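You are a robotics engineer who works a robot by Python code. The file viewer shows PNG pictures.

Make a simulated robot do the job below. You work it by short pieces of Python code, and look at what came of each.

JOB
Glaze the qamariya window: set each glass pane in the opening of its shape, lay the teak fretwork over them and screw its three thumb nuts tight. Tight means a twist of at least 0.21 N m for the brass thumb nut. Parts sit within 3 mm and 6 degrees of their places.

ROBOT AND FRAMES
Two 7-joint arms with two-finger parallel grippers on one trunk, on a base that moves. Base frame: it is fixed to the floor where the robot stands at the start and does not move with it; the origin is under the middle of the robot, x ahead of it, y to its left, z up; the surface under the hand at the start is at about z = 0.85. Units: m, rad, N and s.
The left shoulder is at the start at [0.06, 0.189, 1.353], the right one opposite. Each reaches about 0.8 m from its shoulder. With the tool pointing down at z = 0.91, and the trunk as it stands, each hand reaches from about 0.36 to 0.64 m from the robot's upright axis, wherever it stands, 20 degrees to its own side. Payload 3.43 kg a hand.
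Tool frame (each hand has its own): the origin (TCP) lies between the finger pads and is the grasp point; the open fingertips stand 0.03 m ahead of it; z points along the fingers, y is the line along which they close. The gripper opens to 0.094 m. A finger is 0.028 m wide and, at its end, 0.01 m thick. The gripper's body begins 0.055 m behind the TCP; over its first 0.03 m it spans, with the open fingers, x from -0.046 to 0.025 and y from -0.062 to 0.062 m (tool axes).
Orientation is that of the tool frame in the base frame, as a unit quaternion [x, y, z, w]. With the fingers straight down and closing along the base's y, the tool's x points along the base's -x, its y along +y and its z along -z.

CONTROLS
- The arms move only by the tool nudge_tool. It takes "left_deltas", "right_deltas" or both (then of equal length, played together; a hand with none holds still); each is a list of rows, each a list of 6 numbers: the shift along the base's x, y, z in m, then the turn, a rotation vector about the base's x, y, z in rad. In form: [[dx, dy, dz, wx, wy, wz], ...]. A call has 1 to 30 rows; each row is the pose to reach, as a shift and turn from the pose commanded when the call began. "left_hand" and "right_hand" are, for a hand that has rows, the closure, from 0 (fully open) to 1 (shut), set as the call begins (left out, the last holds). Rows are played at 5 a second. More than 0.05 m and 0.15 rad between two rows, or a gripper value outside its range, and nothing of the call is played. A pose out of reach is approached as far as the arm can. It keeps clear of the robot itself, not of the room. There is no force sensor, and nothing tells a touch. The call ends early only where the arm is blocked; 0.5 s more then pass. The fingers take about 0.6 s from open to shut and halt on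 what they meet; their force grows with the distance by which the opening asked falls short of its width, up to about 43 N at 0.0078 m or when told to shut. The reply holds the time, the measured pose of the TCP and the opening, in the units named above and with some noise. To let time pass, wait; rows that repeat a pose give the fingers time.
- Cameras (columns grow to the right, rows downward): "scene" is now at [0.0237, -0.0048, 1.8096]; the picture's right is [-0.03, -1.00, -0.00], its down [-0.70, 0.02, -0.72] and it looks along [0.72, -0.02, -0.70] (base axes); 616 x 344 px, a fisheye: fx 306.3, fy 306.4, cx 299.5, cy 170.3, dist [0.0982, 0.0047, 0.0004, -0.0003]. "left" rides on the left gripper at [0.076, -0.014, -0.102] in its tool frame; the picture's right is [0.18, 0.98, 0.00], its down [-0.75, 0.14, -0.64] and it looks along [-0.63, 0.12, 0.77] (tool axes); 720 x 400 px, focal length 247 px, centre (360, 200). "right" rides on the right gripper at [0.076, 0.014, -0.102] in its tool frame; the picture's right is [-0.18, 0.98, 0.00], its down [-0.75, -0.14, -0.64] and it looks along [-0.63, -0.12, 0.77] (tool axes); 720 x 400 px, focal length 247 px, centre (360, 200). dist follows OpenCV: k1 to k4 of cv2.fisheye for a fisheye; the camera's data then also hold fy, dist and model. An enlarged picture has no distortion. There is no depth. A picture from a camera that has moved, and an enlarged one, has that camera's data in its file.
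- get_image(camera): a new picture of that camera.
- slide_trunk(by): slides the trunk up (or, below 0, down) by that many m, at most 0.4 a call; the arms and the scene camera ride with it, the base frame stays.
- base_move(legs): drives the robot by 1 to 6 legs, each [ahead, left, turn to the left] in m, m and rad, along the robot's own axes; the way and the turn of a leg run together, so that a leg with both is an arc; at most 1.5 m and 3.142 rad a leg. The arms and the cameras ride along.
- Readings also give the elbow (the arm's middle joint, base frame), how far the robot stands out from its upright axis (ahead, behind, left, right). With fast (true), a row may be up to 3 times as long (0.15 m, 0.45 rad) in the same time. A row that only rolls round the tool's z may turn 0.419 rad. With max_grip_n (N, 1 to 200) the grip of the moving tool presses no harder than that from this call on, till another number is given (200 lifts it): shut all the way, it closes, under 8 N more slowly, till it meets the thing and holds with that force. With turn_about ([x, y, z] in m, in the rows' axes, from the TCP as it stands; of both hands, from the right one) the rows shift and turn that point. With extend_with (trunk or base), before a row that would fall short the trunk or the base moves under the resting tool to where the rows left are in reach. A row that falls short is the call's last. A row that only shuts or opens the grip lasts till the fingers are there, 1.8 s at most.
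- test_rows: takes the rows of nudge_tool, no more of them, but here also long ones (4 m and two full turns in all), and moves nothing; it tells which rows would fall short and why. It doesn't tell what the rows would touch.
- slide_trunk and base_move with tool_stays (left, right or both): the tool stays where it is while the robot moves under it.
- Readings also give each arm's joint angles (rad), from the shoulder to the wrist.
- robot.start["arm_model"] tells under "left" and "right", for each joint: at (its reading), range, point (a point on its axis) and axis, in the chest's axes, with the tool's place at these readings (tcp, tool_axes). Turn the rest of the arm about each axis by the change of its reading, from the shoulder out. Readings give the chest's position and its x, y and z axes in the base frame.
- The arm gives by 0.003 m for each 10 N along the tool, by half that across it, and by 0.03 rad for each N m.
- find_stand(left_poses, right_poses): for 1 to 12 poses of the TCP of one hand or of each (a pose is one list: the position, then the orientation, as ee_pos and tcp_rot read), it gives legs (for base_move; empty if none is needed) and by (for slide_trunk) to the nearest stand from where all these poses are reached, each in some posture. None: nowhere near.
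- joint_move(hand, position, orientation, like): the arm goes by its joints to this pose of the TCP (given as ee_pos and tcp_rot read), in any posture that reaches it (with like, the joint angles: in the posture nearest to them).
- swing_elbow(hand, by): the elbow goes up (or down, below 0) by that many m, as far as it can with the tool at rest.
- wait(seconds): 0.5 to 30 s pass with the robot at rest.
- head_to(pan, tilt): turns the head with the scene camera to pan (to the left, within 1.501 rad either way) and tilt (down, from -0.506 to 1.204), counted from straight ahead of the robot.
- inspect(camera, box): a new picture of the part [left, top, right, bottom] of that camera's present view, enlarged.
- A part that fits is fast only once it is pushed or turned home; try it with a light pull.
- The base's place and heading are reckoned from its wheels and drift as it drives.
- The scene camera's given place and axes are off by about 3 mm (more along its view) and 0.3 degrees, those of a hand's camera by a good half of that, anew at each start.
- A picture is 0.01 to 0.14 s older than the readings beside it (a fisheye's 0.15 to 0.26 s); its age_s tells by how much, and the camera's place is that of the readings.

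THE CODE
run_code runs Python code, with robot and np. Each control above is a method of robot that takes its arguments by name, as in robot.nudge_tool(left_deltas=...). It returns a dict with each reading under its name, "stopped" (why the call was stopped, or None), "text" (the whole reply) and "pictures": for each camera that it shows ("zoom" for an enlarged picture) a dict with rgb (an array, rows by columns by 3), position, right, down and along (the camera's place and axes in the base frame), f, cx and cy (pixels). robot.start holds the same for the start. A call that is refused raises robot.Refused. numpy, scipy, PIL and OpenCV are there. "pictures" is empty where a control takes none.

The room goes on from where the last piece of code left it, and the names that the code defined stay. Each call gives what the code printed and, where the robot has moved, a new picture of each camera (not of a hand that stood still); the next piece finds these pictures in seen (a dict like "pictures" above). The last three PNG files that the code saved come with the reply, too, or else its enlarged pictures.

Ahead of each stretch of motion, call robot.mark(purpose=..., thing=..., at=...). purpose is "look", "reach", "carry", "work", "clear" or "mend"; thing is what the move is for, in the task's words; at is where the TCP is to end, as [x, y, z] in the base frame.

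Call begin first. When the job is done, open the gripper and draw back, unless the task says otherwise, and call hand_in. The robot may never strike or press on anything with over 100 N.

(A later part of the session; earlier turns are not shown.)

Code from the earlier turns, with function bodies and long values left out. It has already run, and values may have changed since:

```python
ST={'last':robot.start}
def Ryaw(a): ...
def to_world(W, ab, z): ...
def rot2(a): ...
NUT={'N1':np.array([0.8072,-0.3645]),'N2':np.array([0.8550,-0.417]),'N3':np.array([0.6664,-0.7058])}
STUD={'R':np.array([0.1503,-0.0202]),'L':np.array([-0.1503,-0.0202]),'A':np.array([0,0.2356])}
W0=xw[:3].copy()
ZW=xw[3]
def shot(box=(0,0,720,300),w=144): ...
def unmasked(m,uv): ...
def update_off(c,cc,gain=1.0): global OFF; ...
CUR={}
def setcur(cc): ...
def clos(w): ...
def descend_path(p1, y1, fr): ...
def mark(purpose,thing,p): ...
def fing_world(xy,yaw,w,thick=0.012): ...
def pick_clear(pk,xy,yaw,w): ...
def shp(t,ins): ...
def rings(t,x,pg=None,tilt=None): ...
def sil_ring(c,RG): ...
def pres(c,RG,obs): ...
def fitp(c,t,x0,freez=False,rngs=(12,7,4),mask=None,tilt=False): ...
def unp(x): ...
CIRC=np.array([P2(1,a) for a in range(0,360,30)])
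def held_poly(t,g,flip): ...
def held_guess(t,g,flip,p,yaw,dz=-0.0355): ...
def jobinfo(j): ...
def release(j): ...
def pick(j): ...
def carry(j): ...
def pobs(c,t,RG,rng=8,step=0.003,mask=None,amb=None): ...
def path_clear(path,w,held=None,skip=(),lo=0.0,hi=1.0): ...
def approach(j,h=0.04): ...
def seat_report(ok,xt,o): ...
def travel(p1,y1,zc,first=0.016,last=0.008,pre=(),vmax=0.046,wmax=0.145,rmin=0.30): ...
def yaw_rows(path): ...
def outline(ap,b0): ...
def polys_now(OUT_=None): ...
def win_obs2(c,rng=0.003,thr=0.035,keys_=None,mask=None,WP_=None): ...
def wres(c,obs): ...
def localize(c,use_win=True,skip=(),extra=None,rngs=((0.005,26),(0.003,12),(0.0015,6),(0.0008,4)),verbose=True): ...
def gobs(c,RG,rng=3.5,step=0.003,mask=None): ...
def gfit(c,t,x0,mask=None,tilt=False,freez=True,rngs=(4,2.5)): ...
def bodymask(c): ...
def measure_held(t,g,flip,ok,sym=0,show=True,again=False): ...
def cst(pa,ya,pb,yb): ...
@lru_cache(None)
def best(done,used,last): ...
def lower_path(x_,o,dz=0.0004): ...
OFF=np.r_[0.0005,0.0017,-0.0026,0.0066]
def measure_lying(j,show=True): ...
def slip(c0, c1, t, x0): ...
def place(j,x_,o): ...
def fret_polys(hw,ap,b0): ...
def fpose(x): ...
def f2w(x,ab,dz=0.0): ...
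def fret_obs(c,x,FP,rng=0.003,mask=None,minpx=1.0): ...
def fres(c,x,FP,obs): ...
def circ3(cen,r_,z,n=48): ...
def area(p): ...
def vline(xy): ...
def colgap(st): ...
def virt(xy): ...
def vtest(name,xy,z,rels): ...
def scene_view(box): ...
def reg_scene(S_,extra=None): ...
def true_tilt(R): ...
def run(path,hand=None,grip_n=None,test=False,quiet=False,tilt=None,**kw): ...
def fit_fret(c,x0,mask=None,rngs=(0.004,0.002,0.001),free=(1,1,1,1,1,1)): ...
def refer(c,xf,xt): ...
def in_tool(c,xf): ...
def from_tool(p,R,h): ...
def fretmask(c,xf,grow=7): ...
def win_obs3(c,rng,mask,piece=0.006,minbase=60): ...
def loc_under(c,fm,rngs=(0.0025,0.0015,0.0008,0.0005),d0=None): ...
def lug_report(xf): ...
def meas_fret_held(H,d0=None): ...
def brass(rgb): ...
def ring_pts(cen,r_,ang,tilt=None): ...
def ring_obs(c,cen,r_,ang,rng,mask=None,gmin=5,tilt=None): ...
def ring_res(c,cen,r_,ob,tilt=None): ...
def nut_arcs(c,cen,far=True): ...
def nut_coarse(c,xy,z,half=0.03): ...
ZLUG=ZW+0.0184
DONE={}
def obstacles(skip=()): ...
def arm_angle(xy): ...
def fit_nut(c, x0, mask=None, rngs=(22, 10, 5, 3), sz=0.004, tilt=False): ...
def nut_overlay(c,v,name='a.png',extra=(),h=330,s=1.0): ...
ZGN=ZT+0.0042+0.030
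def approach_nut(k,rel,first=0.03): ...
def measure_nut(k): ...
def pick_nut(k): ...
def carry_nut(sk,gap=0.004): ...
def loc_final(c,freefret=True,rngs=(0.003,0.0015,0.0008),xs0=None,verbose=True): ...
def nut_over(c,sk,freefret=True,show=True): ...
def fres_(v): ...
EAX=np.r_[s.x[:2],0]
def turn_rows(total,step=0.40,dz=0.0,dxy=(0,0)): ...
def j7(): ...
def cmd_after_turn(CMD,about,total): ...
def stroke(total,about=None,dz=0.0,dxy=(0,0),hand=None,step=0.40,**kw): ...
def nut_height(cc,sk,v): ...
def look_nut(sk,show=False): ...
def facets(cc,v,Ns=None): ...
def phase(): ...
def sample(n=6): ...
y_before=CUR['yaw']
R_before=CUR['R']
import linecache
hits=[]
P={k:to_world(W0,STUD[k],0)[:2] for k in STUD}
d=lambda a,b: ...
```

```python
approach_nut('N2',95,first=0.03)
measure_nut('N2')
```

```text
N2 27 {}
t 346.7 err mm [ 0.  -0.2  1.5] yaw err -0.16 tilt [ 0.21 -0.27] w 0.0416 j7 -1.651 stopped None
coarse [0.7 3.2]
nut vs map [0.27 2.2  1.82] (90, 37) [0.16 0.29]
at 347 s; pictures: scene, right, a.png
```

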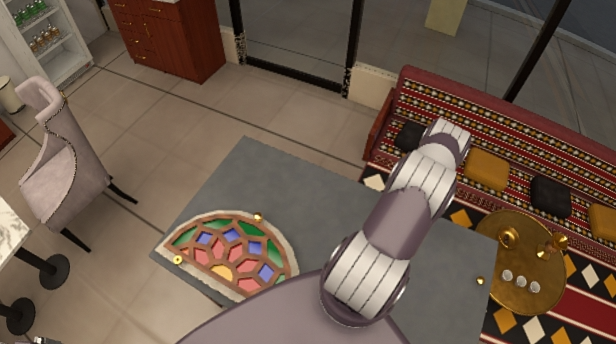

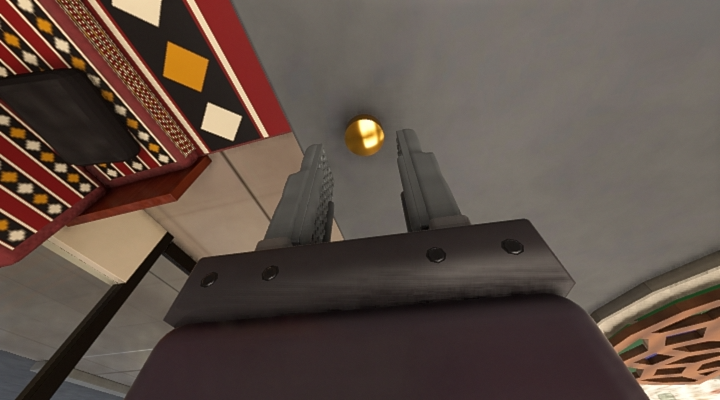

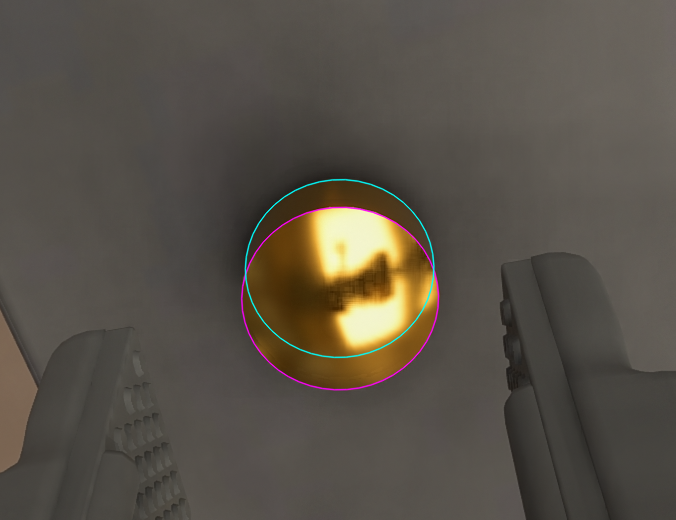

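```python
pick_nut('N2')
print(ST['last']['right_width'])
```

```text
gaps {'N2': 6.0}
t 348.1 err mm [ 0.9  0.4 -0.3] yaw err -0.00 tilt [ 0.14 -0.18] w 0.0416 j7 -1.646 stopped None
t 349.5 err mm [ 0.8  0.5 -0.1] yaw err -0.16 tilt [ 0.16 -0.6 ] w 0.027 j7 -1.621 stopped None
nut foot in the tool frame [ 0.29  0.16 34.42] (74, 37) [0.32 0.61]
0.027
at 350 s; pictures: scene, right, 2618_zoom.png, 2619_zoom.png
```

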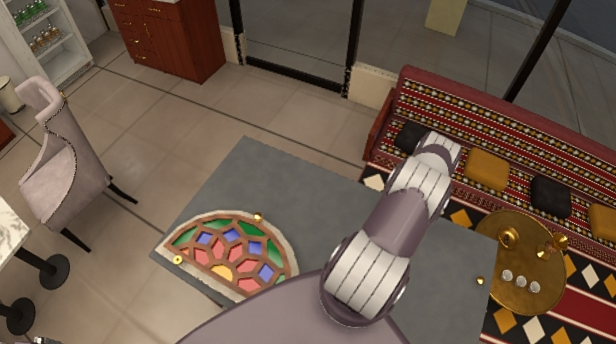

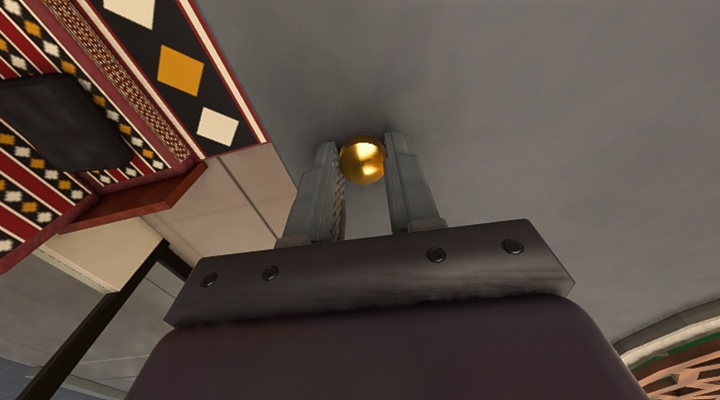

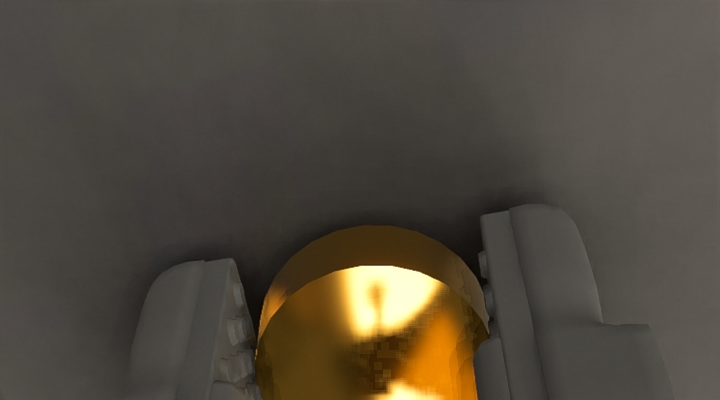

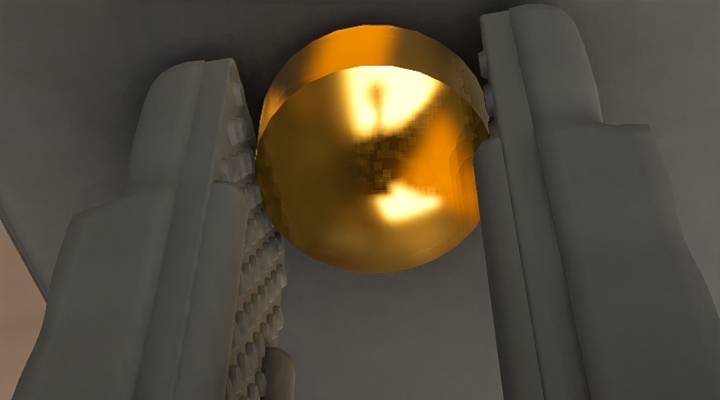

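```python
carry_nut('R')
print(ST['last']['right_joint angles'],ST['last']["right joints allow a turn about the tool's z of"] if "right joints allow a turn about the tool's z of" in ST['last'] else '')
c=shot(box=(0,0,720,330)); v,xs=nut_over(c,'R',freefret=False)
```

```text
R 27 {}
t 355.9 err mm [-0.9  0.8  2.3] yaw err -0.00 tilt [-0.3   0.35] w 0.027 j7 -2.594 stopped None
[-0.862, 0.372, 1.592, 1.183, -0.255, -0.014, -2.594] [6.283, -2.967]
loc [-1.3  1.3 -1.4 -3.1 -1.   3.1] fret 41 0.33 win 5 0.1 fretwork vs place [ 0.15  0.5  -1.58  0.03]
nut minus stud tip [-1.96  1.86  5.19] over lug 17.79 (76, 37) [0.22 0.42] in hand [ 0.35  0.15 34.37] tilt [-1.7 -2.4 -0. ]
at 356 s; pictures: scene, right, a.png
```

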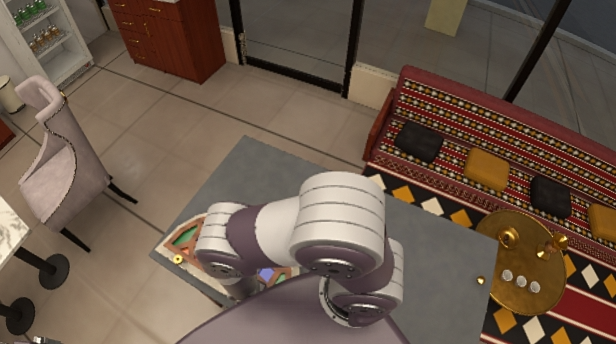

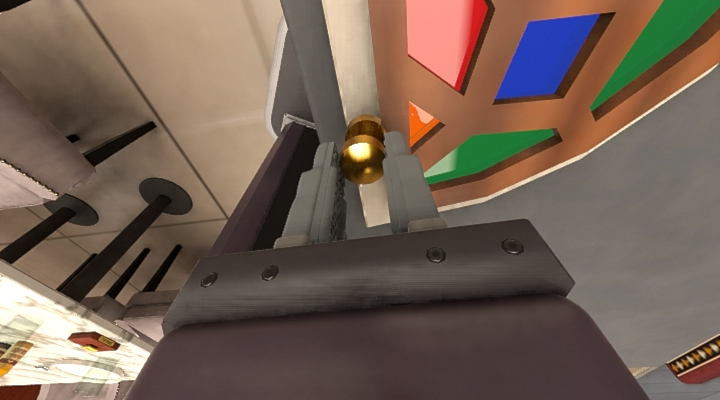

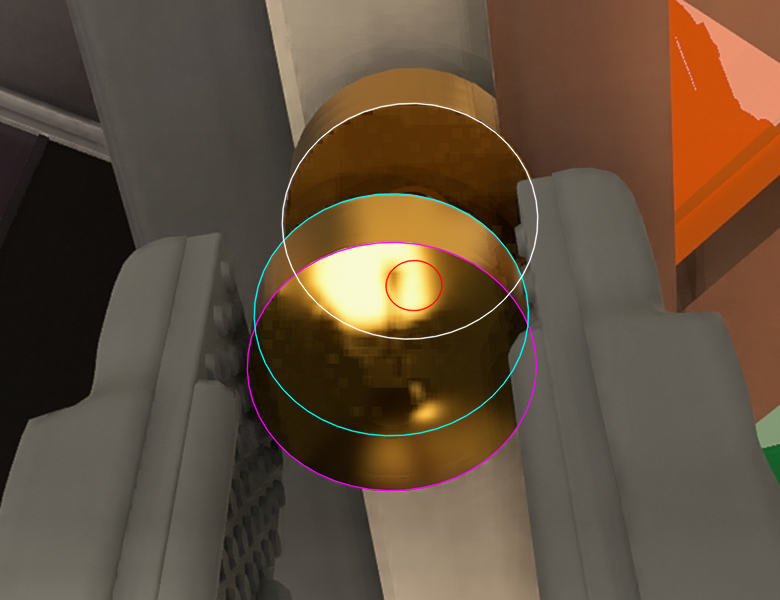

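```python
qR=to_world(W0,STUD['R'],ZW+.031)
dv=v[:3]-qR
tgt=CUR['p']-dv+[0,0,0.0012]
run(descend_path(tgt,CUR['yaw'],[0.55,1.0]))
c=shot(box=(0,0,720,330)); v,xs=nut_over(c,'R',freefret=False)
```

```text
t 356.8 err mm [ 1.2 -0.4  0.5] yaw err -0.18 tilt [-0.3   0.35] w 0.027 j7 -2.599 stopped None
loc [-1.2  0.1 -1.6 -3.1 -1.2  3.3] fret 38 0.33 win 6 0.09 fretwork vs place [ 0.15  0.5  -1.58  0.03]
nut minus stud tip [ 0.37 -0.68  0.26] over lug 12.86 (75, 37) [0.22 0.38] in hand [ 0.34  0.15 34.39] tilt [-1.7 -2.2 -0. ]
at 357 s; pictures: scene, right, a.png
```

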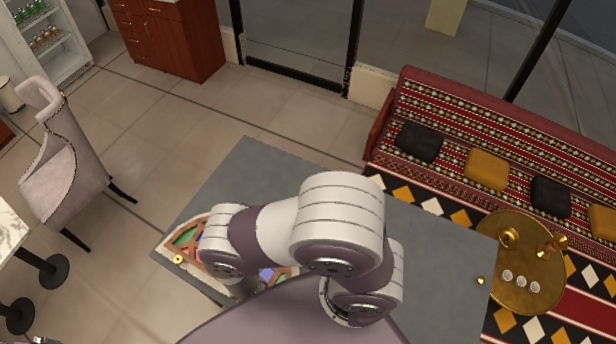

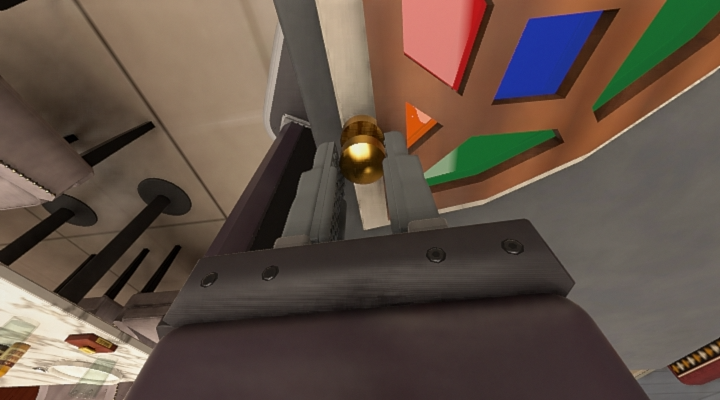

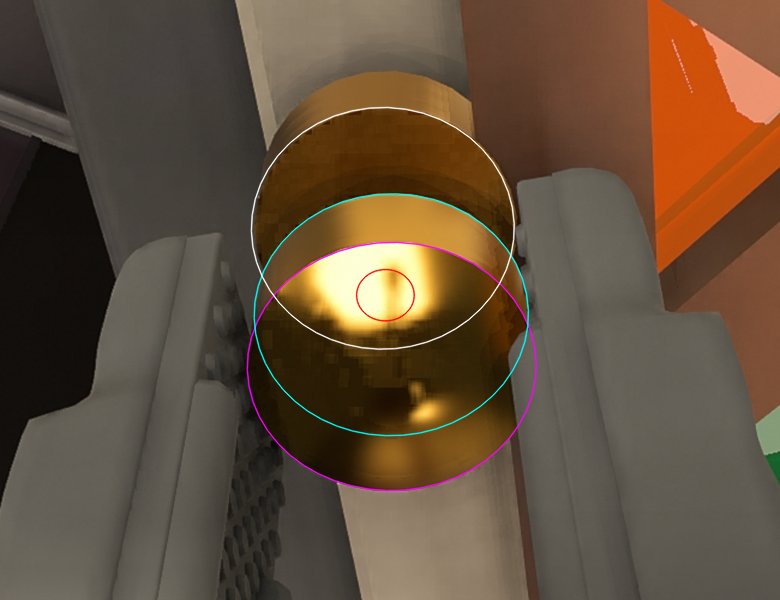

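```python
dv=v[:3]-qR
tgt=CUR['p']-dv*[0.7,0.7,1]+[0,0,-0.0098]
p0=CUR['p'].copy()
path=[(np.r_[tgt[:2],p0[2]+(tgt[2]-p0[2])*f],CUR['yaw']) for f in (0.12,0.4,0.72,1.0)]
run(path)
c=shot(box=(0,0,720,330)); v,xs=nut_over(c,'R',freefret=False); print(nut_height(ST['cc'],'R',v)); ST['v']=v; phase()
```

```text
t 357.8 err mm [0.4 0.2 3.6] yaw err -0.19 tilt [-0.3   0.35] w 0.027 j7 -2.597 stopped None
loc [-0.9  0.4 -2.  -2.8 -2.2  3.3] fret 37 0.22 win 6 0.06 fretwork vs place [ 0.15  0.5  -1.58  0.03]
nut minus stud tip [ 0.1   0.07 -8.22] over lug 4.38 (75, 37) [0.22 0.51] in hand [ 0.38  0.14 34.58] tilt [-1.9 -1.2 -0. ]
4.21342779815348
  >> facets: amp 0.035, in the room 11.2, in the hand 8.5 (of 12.86 deg); tool yaw -100.15
at 358 s; pictures: scene, right, a.png
```

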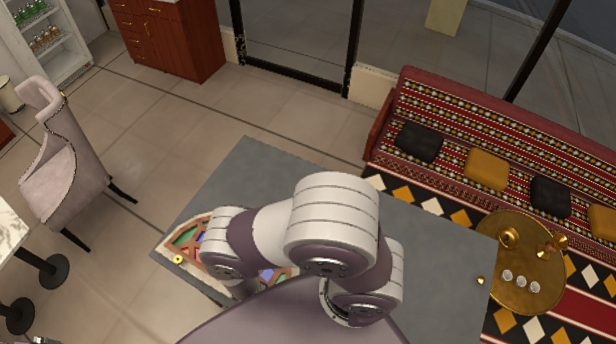

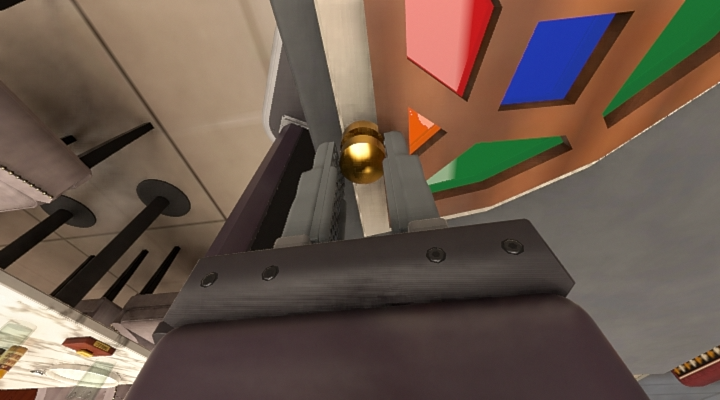

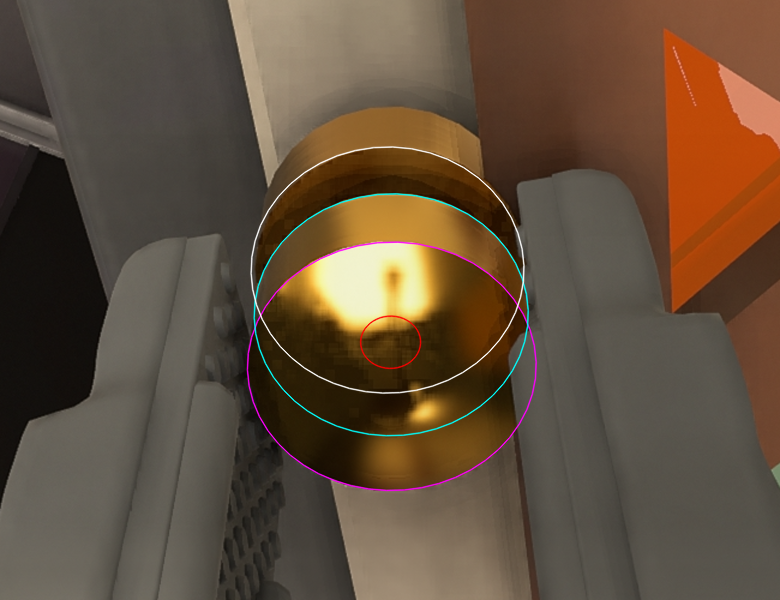

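```python
ST['nh']=CUR['R'].inv().apply(v[:3]-CUR['p'])
ab=CUR['R'].apply(np.r_[ST['nh'][:2],0]+EAX); ab[2]=0
rows=turn_rows(-5.7,dz=-0.0009)
t=robot.test_rows(right_deltas=rows)['text']; print(t,ab)
assert 'every row' in t
mark('work','brass thumb nut',np.r_[qR[:2],ZLUG+0.0345])
r=stroke(-5.7,about=ab,dz=-0.0009)
print(r['right_joint angles'],r['right_ee_pos'],r["right joints allow a turn about the tool's z of"])
h=look_nut('R',show=True); phase(); print('nut minus tool',((ST['v'][:2]-CUR['p'][:2])*1000).round(2))
```

```text
every row is in reach [0.00023805 0.000519   0.        ]
t 361.4 (3.6 s) 16 rows; j7 -2.597 -> 2.89 short by -0.002 w 0.027 stopped None
[-0.846, 0.651, 1.265, 1.391, -0.051, -0.171, 2.89] [0.4103, -0.03, 0.9233] [2.967, -6.283]
loc [-1.4  0.4 -1.5 -0.8  1.1  0.8] fret 46 0.1 win 0 None fretwork vs place [ 0.15  0.5  -1.58  0.02]
nut minus stud tip [ 0.    0.18 -8.8 ] over lug 3.8 (78, 37) [0.22 0.5 ] in hand [ 0.26  0.19 34.3 ] tilt [-1.7 -6.7 -0. ]
  >> height on the axis 3.51 tip over lug 8.11
  >> facets: amp 0.033, in the room 5.6, in the hand 8.3 (of 12.86 deg); tool yaw -66.99
nut minus tool [-0.24  0.38]
at 361 s; pictures: scene, right, a.png
```

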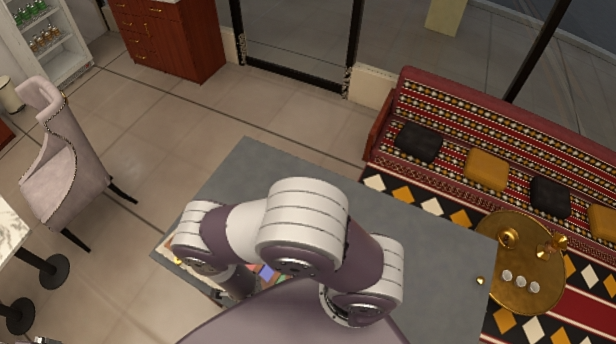

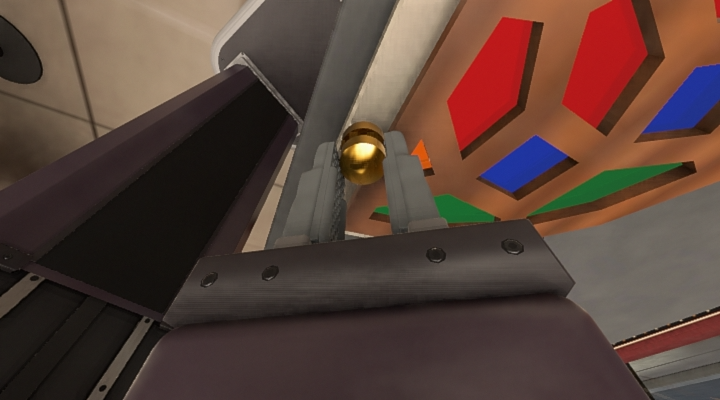

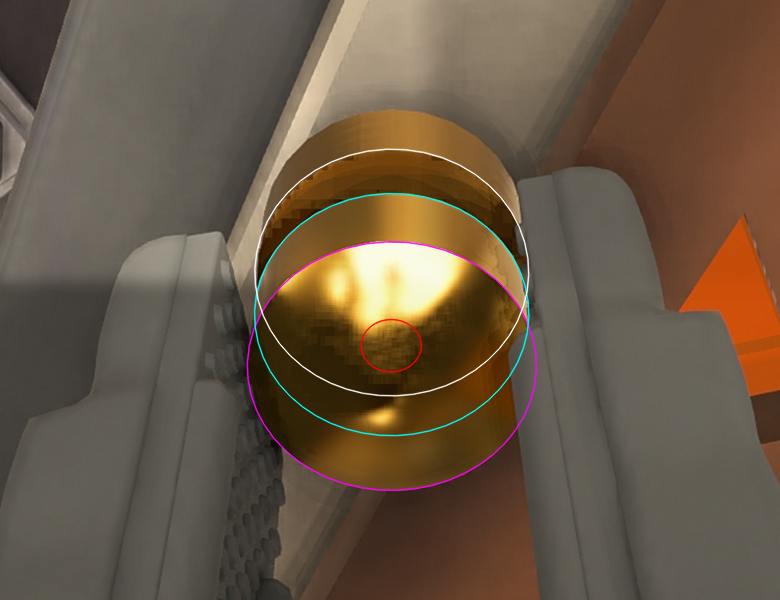

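```python
t=robot.test_rows(right_deltas=turn_rows(5.7))['text']; print(t); assert 'every row' in t
r=stroke(5.7,dz=0.0,hand=clos(0.035))
print(r['right_joint angles'],r['right_ee_pos'])
ST['nh']=ST['nh']-[0,0,0.001]
h=look_nut('R',show=True); phase(); print('nut minus tool',((ST['v'][:2]-CUR['p'][:2])*1000).round(2))
```

```text
every row is in reach
t 365.4 (4.0 s) 17 rows; j7 2.89 -> -2.827 short by 0.006 w 0.0353 stopped None
[-0.848, 0.649, 1.279, 1.375, -0.037, -0.168, -2.827] [0.4108, -0.0299, 0.9205]
loc [-1.8  0.5 -1.1 -3.7 -0.   2. ] fret 37 0.3 win 4 0.08 fretwork vs place [ 0.15  0.5  -1.58  0.03]
nut minus stud tip [ 0.11  0.04 -9.07] over lug 3.53 (88, 35) [0.22 0.35] in hand [ 0.37 -0.35 32.36] tilt [ 1.8 -3.6  0. ]
  >> height on the axis 3.41 tip over lug 5.89
  >> facets: amp 0.035, in the room 5.7, in the hand 2.8 (of 12.86 deg); tool yaw -99.98
nut minus tool [-0.46  0.41]
at 365 s; pictures: scene, right, a.png
```

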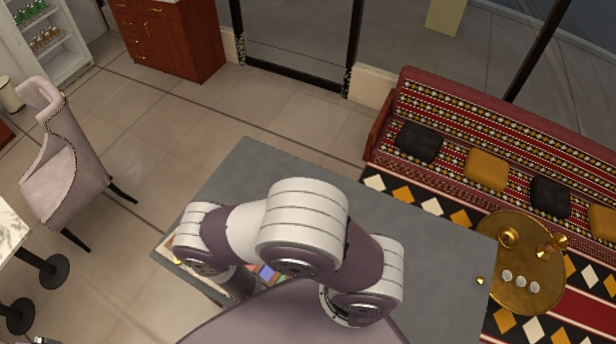

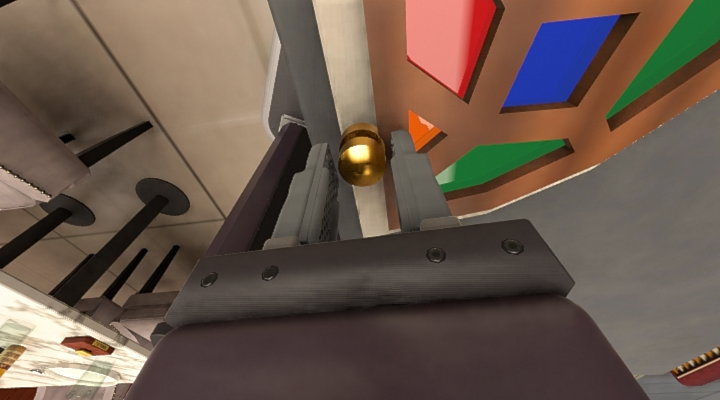

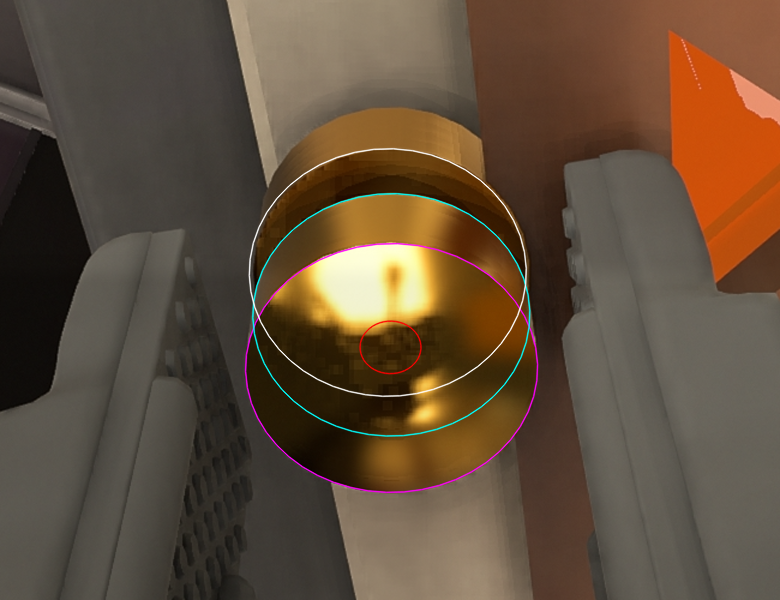

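```python
def off_xy(): 
    d=(ST['v'][:2]-CUR['p'][:2]); return rot2(-OFF[3])@d
def cycle(sk,total=5.7,grip=20,back=True,dzb=0.0003,corr=0.5):
    d=off_xy()*corr
    r=stroke(-total,dz=-0.0009,hand=1.0,max_grip_n=grip)
    assert 0.025<r['right_width']<0.029
    if back:
        r=stroke(total,dxy=d,dz=dzb,hand=clos(0.035))
    ST['nh']=ST['nh']+[0,0,dzb if back else 0]
    h=look_nut(sk,show=True); phase(); print('nut minus tool',((ST['v'][:2]-CUR['p'][:2])*1000).round(2))
    return h
h2=cycle('R')
if 2.2<h2<2.9 and np.linalg.norm(off_xy())<0.0012:
    h3=cycle('R')
```

```text
t 369.7 (4.3 s) 17 rows; j7 -2.827 -> 2.885 short by -0.006 w 0.0271 stopped None
t 373.8 (4.1 s) 17 rows; j7 2.885 -> -2.855 short by 0.005 w 0.0352 stopped None
loc [-1.9  0.4 -1.  -2.8 -0.1  2.9] fret 36 0.37 win 0 None fretwork vs place [ 0.15  0.5  -1.58  0.02]
nut minus stud tip [ 0.1   0.1  -9.84] over lug 2.76 (88, 36) [0.24 0.44] in hand [ 0.23 -0.42 32.66] tilt [-0.2  0.9  0. ]
  >> height on the axis 2.55 tip over lug 5.42
  >> facets: amp 0.035, in the room 12.6, in the hand 9.7 (of 12.86 deg); tool yaw -100.02
nut minus tool [-0.4   0.35]
t 378.0 (4.2 s) 17 rows; j7 -2.855 -> 2.887 short by -0.002 w 0.0272 stopped None
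t 382.1 (4.1 s) 17 rows; j7 2.887 -> -2.826 short by 0.002 w 0.0342 stopped None
loc [-2.2  1.1 -2.7 -2.3 -1.5  4.2] fret 37 0.36 win 0 None fretwork vs place [ 0.15  0.5  -1.58  0.02]
nut minus stud tip [  0.05   0.12 -10.72] over lug 1.88 (85, 37) [0.22 0.38] in hand [ 0.1   0.13 33.73] tilt [ 0.1 -5.   0. ]
  >> height on the axis 1.67 tip over lug 5.61
  >> facets: amp 0.033, in the room 7.2, in the hand 4.3 (of 12.86 deg); tool yaw -99.94
nut minus tool [-0.08  0.11]
at 382 s; pictures: scene, a.png
```

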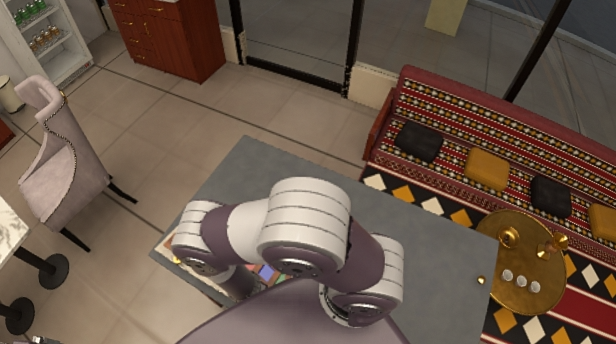

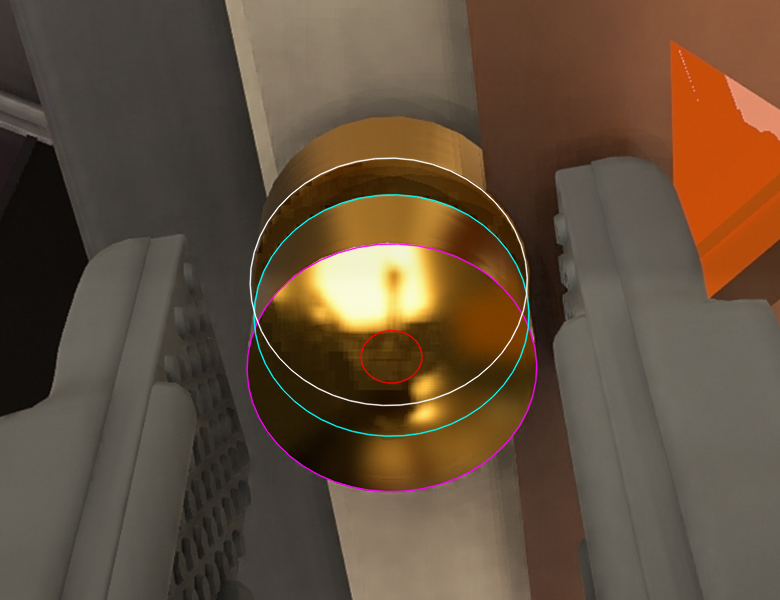

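```python
h4=cycle('R',grip=200,back=False)
print(ST['last']['right_joint angles'])
```

```text
t 386.5 (4.4 s) 17 rows; j7 -2.826 -> 2.89 short by -0.002 w 0.027 stopped None
loc [-1.1  1.6 -1.5  0.7  2.4  0.1] fret 44 0.06 win 0 None fretwork vs place [ 0.15  0.5  -1.58  0.02]
nut minus stud tip [ -0.02   0.24 -11.37] over lug 1.23 (74, 36) [0.18 0.43] in hand [ 0.07  0.2  33.04] tilt [-0.5 -7.4 -0. ]
  >> height on the axis 0.84 tip over lug 4.26
  >> facets: amp 0.033, in the room 1.9, in the hand 4.5 (of 12.86 deg); tool yaw -66.88
nut minus tool [-0.16  0.17]
[-0.848, 0.646, 1.292, 1.36, -0.052, -0.159, 2.89]
at 387 s; pictures: scene, right, a.png
```

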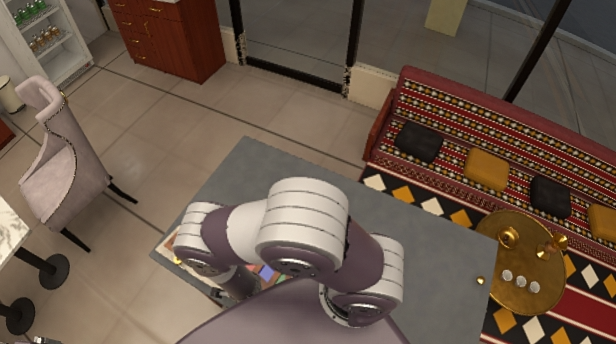

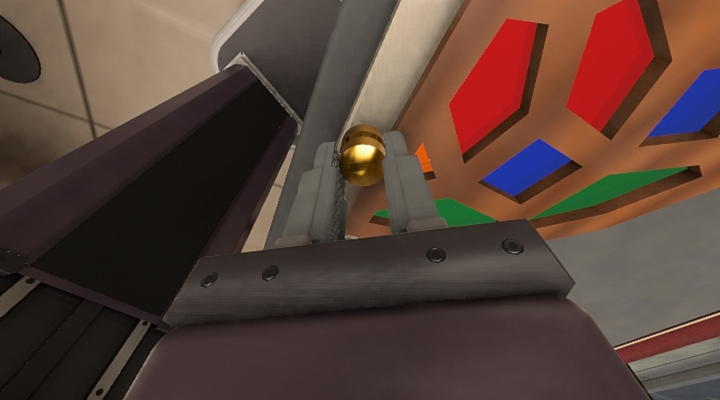

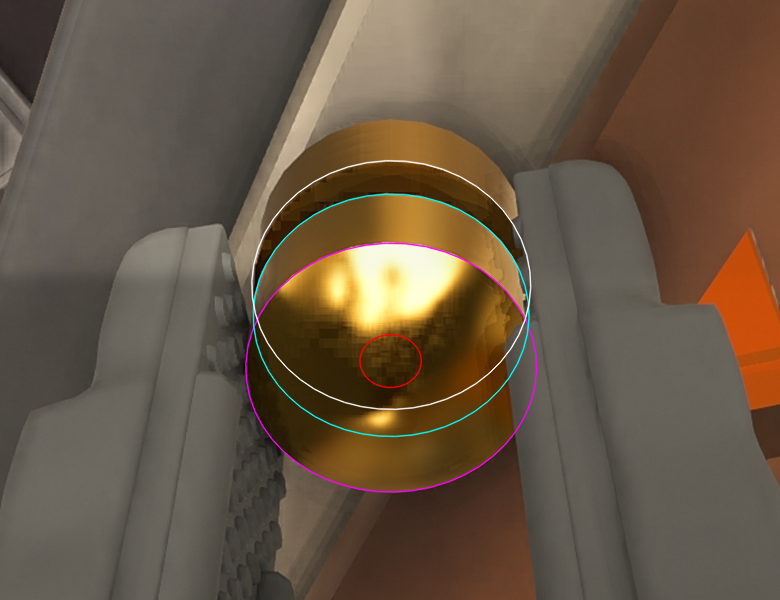

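```python
r=stroke(4.8,dz=0.0003,hand=clos(0.035))
h=look_nut('R'); phase(); print('nut minus tool',((ST['v'][:2]-CUR['p'][:2])*1000).round(2))
assert np.linalg.norm(off_xy())<0.0012 and CUR['p'][2]-.03-ZLUG>0.003
r=stroke(-4.78,dz=-0.0005,hand=1.0,max_grip_n=200)
print(r['right_joint angles'])
h=look_nut('R',show=True); phase(); y_before=CUR['yaw']; rb=r
```

```text
t 390.2 (3.7 s) 15 rows; j7 2.89 -> -1.943 short by 0.001 w 0.0348 stopped None
loc [-2.3  1.5 -1.1 -3.2 -3.4  5.9] fret 28 0.35 win 17 0.13 fretwork vs place [ 0.16  0.5  -1.58  0.02]
nut minus stud tip [ -0.11   0.18 -11.67] over lug 0.93 (88, 36) [0.23 0.48] in hand [-0.09 -0.82 34.63] tilt [-1.8 -0.6 -0. ]
  >> height on the axis 1.00 tip over lug 5.56
  >> facets: amp 0.037, in the room 2.0, in the hand 12.1 (of 12.86 deg); tool yaw -151.48
nut minus tool [-0.49  0.81]
t 393.9 (3.7 s) 15 rows; j7 -1.943 -> 2.833 short by 0.010 w 0.0263 stopped None
[-0.852, 0.639, 1.3, 1.36, -0.021, -0.164, 2.833]
loc [-1.9 -0.6 -0.4  0.1  2.7  1.6] fret 44 0.06 win 0 None fretwork vs place [ 0.15  0.5  -1.58  0.02]
nut minus stud tip [ -0.02   0.25 -11.77] over lug 0.83 (77, 36) [0.18 0.5 ] in hand [ 0.58  0.14 34.  ] tilt [-3.9 -2.8 -0. ]
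  >> height on the axis 0.42 tip over lug 4.83
  >> facets: amp 0.034, in the room 2.2, in the hand 3.0 (of 12.86 deg); tool yaw -65.04
at 394 s; pictures: scene, a.png
```

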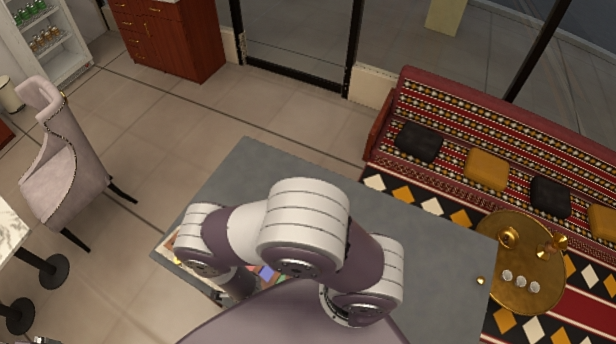

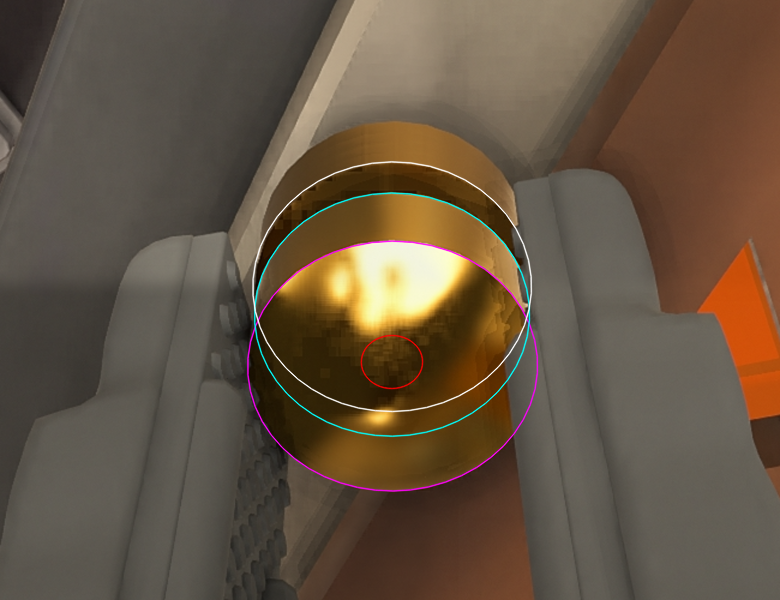

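```python
mark('clear','brass thumb nut',np.r_[qR[:2],ZLUG+0.035])
r=robot.nudge_tool(right_deltas=[[0.0]*6],right_hand=clos(0.041)); ST['last']=r
print(r['clock'],rb['right_joint angles'],'->',r['right_joint angles'],r['right_width'])
h=look_nut('R',show=True); phase()
print('spring-back rad',CUR['yaw']-y_before)
DONE['R']=True
for rel in (120,135,150):
    try:
        yw=arm_angle(NUT['N3'])+np.radians(rel); path=travel(np.r_[NUT['N3'],ZGN+0.04],yw,0.96,first=0.03)
        rows=yaw_rows(path)
        print(rel,len(path),np.degrees(rows[-1][5]),path_clear(path,r['right_width'],lo=1/len(path)),robot.test_rows(right_deltas=rows)['text'][:300])
    except Exception as e: print(rel,e)
print(np.degrees(arm_angle(qR[:2])),np.degrees(CUR['yaw']))
```

```text
394.5 [-0.852, 0.639, 1.3, 1.36, -0.021, -0.164, 2.833] -> [-0.852, 0.641, 1.299, 1.36, -0.021, -0.162, 2.84] 0.0414
loc [-2.1 -0.8 -0.1  2.   0.4  0.8] fret 42 0.09 win 0 None fretwork vs place [ 0.15  0.5  -1.58  0.02]
nut minus stud tip [ -0.04   0.26 -11.79] over lug 0.81 (90, 35) [0.18 0.4 ] in hand [ 0.88  0.25 33.96] tilt [-2.3 -2.7 -0. ]
  >> height on the axis 0.37 tip over lug 4.77
  >> facets: amp 0.036, in the room 2.2, in the hand 3.6 (of 12.86 deg); tool yaw -65.59
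spring-back rad -0.009653876360412816
120 25 122.9512664431373 {} every row is in reach
135 25 137.95126644313737 {} every row is in reach
150 25 152.95126644313748 {} every row is in reach
95.01675960974961 -65.59415781989217
at 395 s; pictures: scene, right, a.png
```

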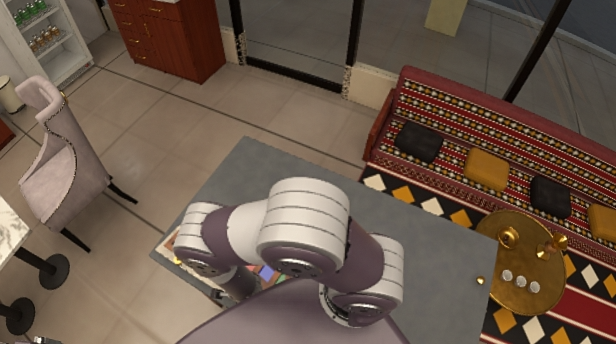

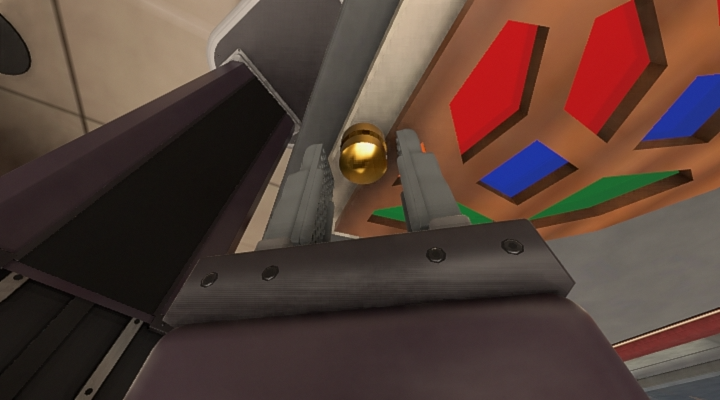

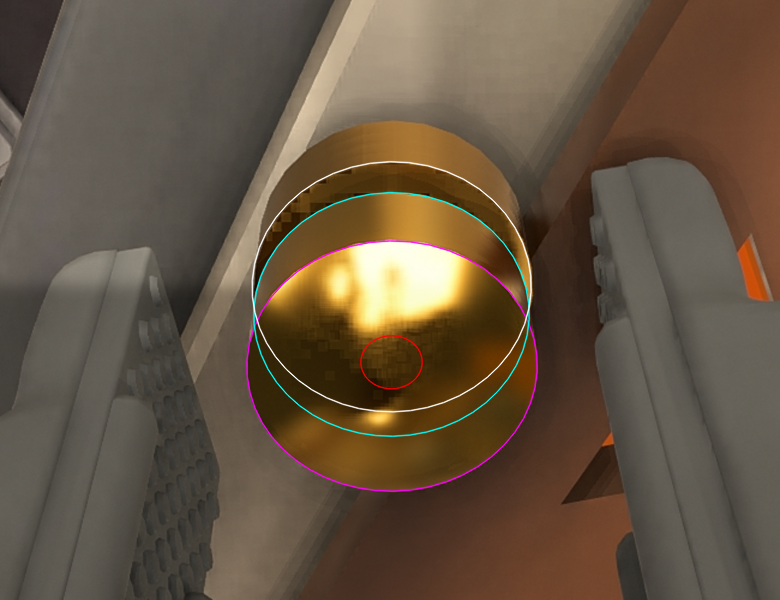

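```python
approach_nut('N3',150,first=0.03)
print(ST['last']['right_joint angles'])
measure_nut('N3')
```

```text
N3 25 {}
t 401.2 err mm [2.5 0.  0.5] yaw err -0.39 tilt [ 0.24 -0.25] w 0.0414 j7 -2.618 stopped None
[1.922, 1.52, 0.122, 0.84, 0.0, 0.651, -2.618]
coarse [2.1 4. ]
nut vs map [1.93 2.95 1.84] (90, 37) [0.17 0.29]
at 401 s; pictures: scene, right, a.png
```

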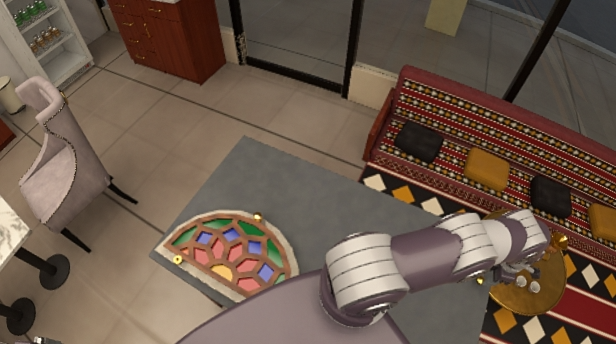

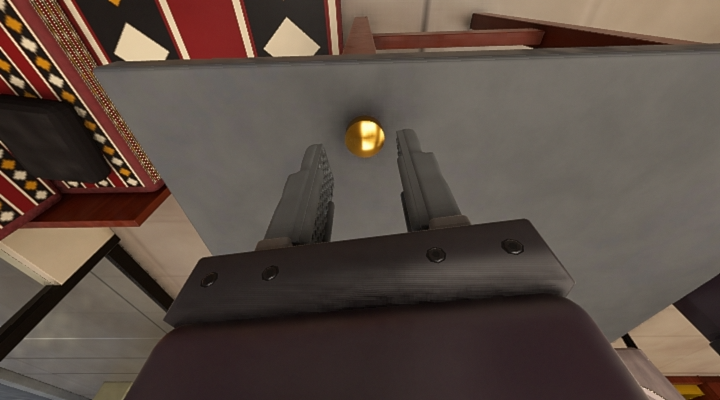

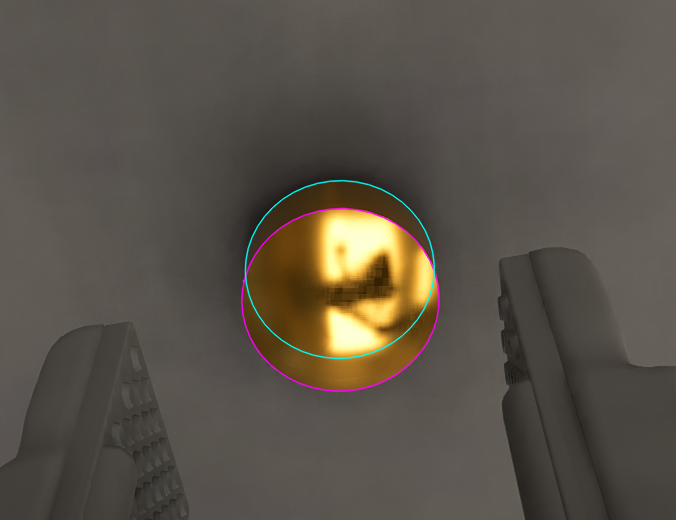

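```python
pick_nut('N3')
q=to_world(W0,STUD['L'],0)[:2]; yw=arm_angle(q)+np.radians(164); off=Ryaw(yw).apply(ST['nh'])
tgt=np.r_[q,ZW+.031+0.004]-off
try:
    path=travel(tgt,yw,0.955,last=0.005)
    print(len(path),path_clear(path,0.028,(0.0145*CIRC,-ST['nh'][2]),skip=['studL'],lo=1/len(path)),robot.test_rows(right_deltas=yaw_rows(path))['text'][:300])
    print(np.array([np.r_[p,y] for p,y in path]).round(3))
except Exception as e: print(e)
```

```text
gaps {'N3': 6.0}
t 402.5 err mm [-0.2 -1.   1.8] yaw err 0.00 tilt [ 0.24 -0.25] w 0.0414 j7 -2.616 stopped None
t 403.9 err mm [-0.5 -0.7  1.4] yaw err -0.00 tilt [ 0.24 -0.09] w 0.0272 j7 -2.62 stopped None
nut foot in the tool frame [-0.2   0.18 34.46] (77, 37) [0.25 0.47]
28 {} every row is in reach
[[ 0.669 -0.703  0.898  1.518]
 [ 0.673 -0.697  0.918  1.538]
 [ 0.683 -0.677  0.938  1.598]
 [ 0.699 -0.643  0.955  1.697]
 [ 0.715 -0.601  0.955  1.817]
 [ 0.728 -0.558  0.955  1.937]
 [ 0.738 -0.514  0.955  2.057]
 [ 0.745 -0.47   0.955  2.177]
 [ 0.748 -0.425  0.955  2.296]
 [ 0.749 -0.38   0.955  2.416]
 [ 0.746 -0.335  0.955  2.536]
 [ 0.741 -0.29   0.955  2.656]
 [ 0.735 -0.246  0.955  2.775]
 [ 0.727 -0.201  0.955  2.895]
 [ 0.718 -0.157  0.955  3.015]
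 [ 0.709 -0.113  0.955  3.135]
 [ 0.697 -0.07   0.955  3.254]
 [ 0.684 -0.027  0.955  3.374]
 [ 0.668  0.015  0.955  3.494]
 [ 0.649  0.056  0.955  3.614]
 [ 0.627  0.095  0.955  3.734]
 [ 0.603  0.133  0.955  3.853]
 [ 0.575  0.168  0.955  3.973]
 [ 0.546  0.202  0.955  4.093]
 [ 0.514  0.233  0.955  4.209]
 [ 0.491  0.253  0.955  4.291]
 [ 0.477  0.264  0.938  4.339]
 [ 0.473  0.267  0.933  4.353]]
at 404 s; pictures: scene, right, 2946_zoom.png, 2947_zoom.png
```

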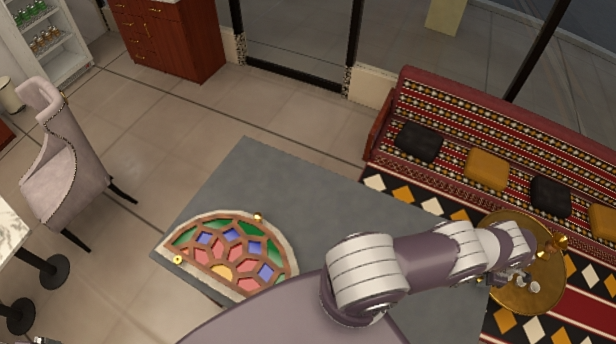

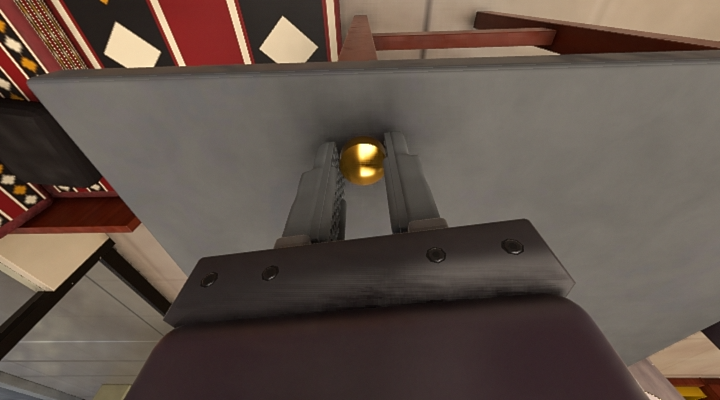

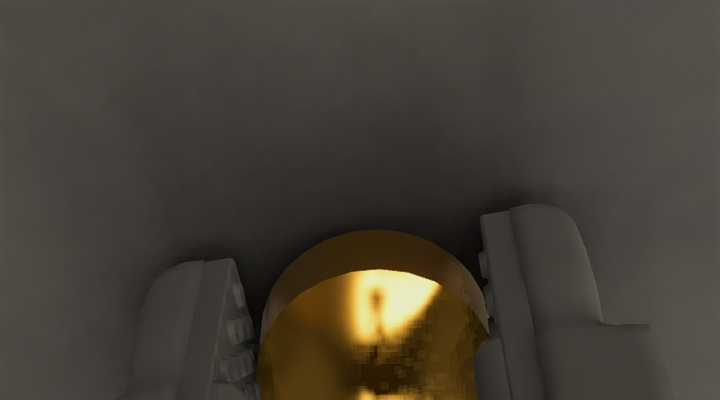

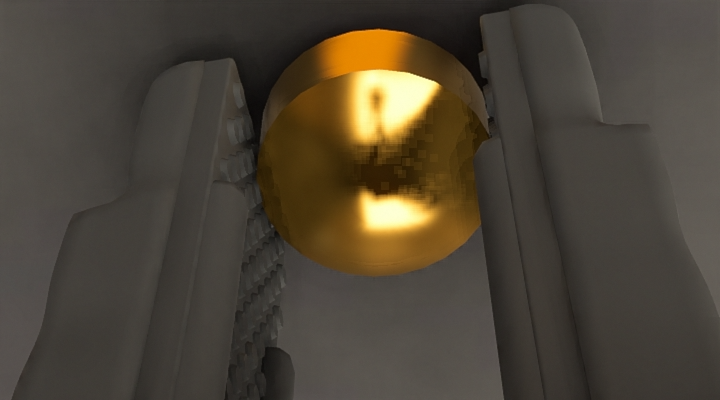

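```python
carry_nut('L')
print(ST['last']['right_joint angles'],ST['last']["right joints allow a turn about the tool's z of"])
c=shot(box=(0,0,720,330)); v,xs=nut_over(c,'L',freefret=False)
```

```text
L 28 {}
t 410.6 err mm [-1.8  0.7  2.2] yaw err 0.35 tilt [-0.04  0.25] w 0.027 j7 -2.859 stopped None
[-0.681, 1.585, -0.045, 0.916, 0.003, 0.677, -2.859] [5.76, -0.175]
loc [ 0.2  0.3 -1.1  3.5  1.7  0.8] fret 83 0.13 win 1 0.72 fretwork vs place [ 0.15  0.5  -1.58  0.02]
nut minus stud tip [-1.99  1.41  4.59] over lug 17.19 (75, 37) [0.25 0.48] in hand [-0.45  0.16 34.83] tilt [-6.3 -0.8 -0. ]
at 411 s; pictures: scene, right, a.png
```

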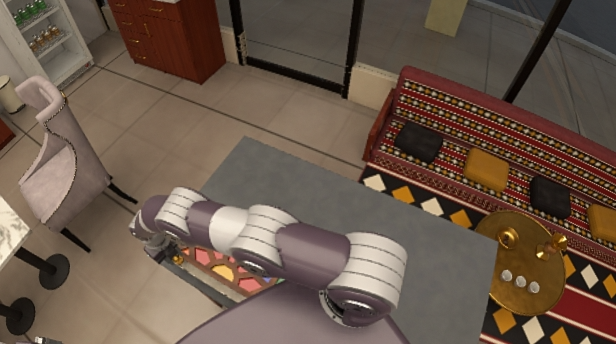

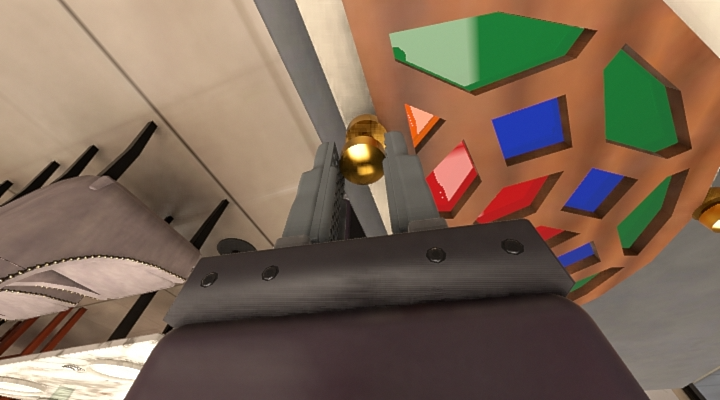

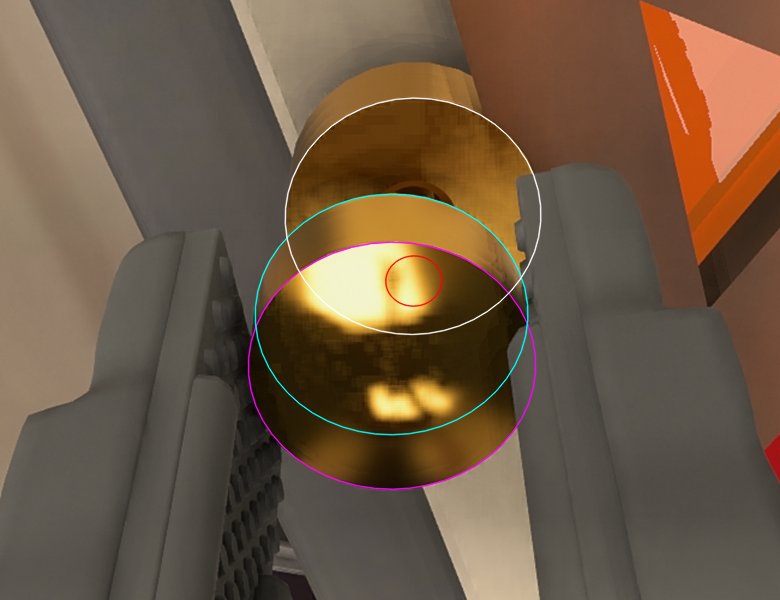

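```python
qL=to_world(W0,STUD['L'],ZW+.031)
dv=v[:3]-qL
tgt=CUR['p']-dv*[0.9,0.9,1]+[0,0,0.0015]
run(descend_path(tgt,CUR['yaw'],[0.55,1.0]))
c=shot(box=(0,0,720,330)); v,xs=nut_over(c,'L',freefret=False)
```

```text
t 411.5 err mm [ 1.3 -0.5  0.1] yaw err -0.05 tilt [-0.04  0.25] w 0.027 j7 -2.862 stopped None
loc [-0.8 -0.2  0.   3.3  1.8  1. ] fret 81 0.17 win 1 0.81 fretwork vs place [ 0.15  0.5  -1.58  0.02]
nut minus stud tip [ 0.19 -0.27  1.53] over lug 14.13 (76, 37) [0.22 0.52] in hand [-0.44  0.16 34.82] tilt [-6.1 -1.  -0. ]
at 411 s; pictures: scene, right, a.png
```

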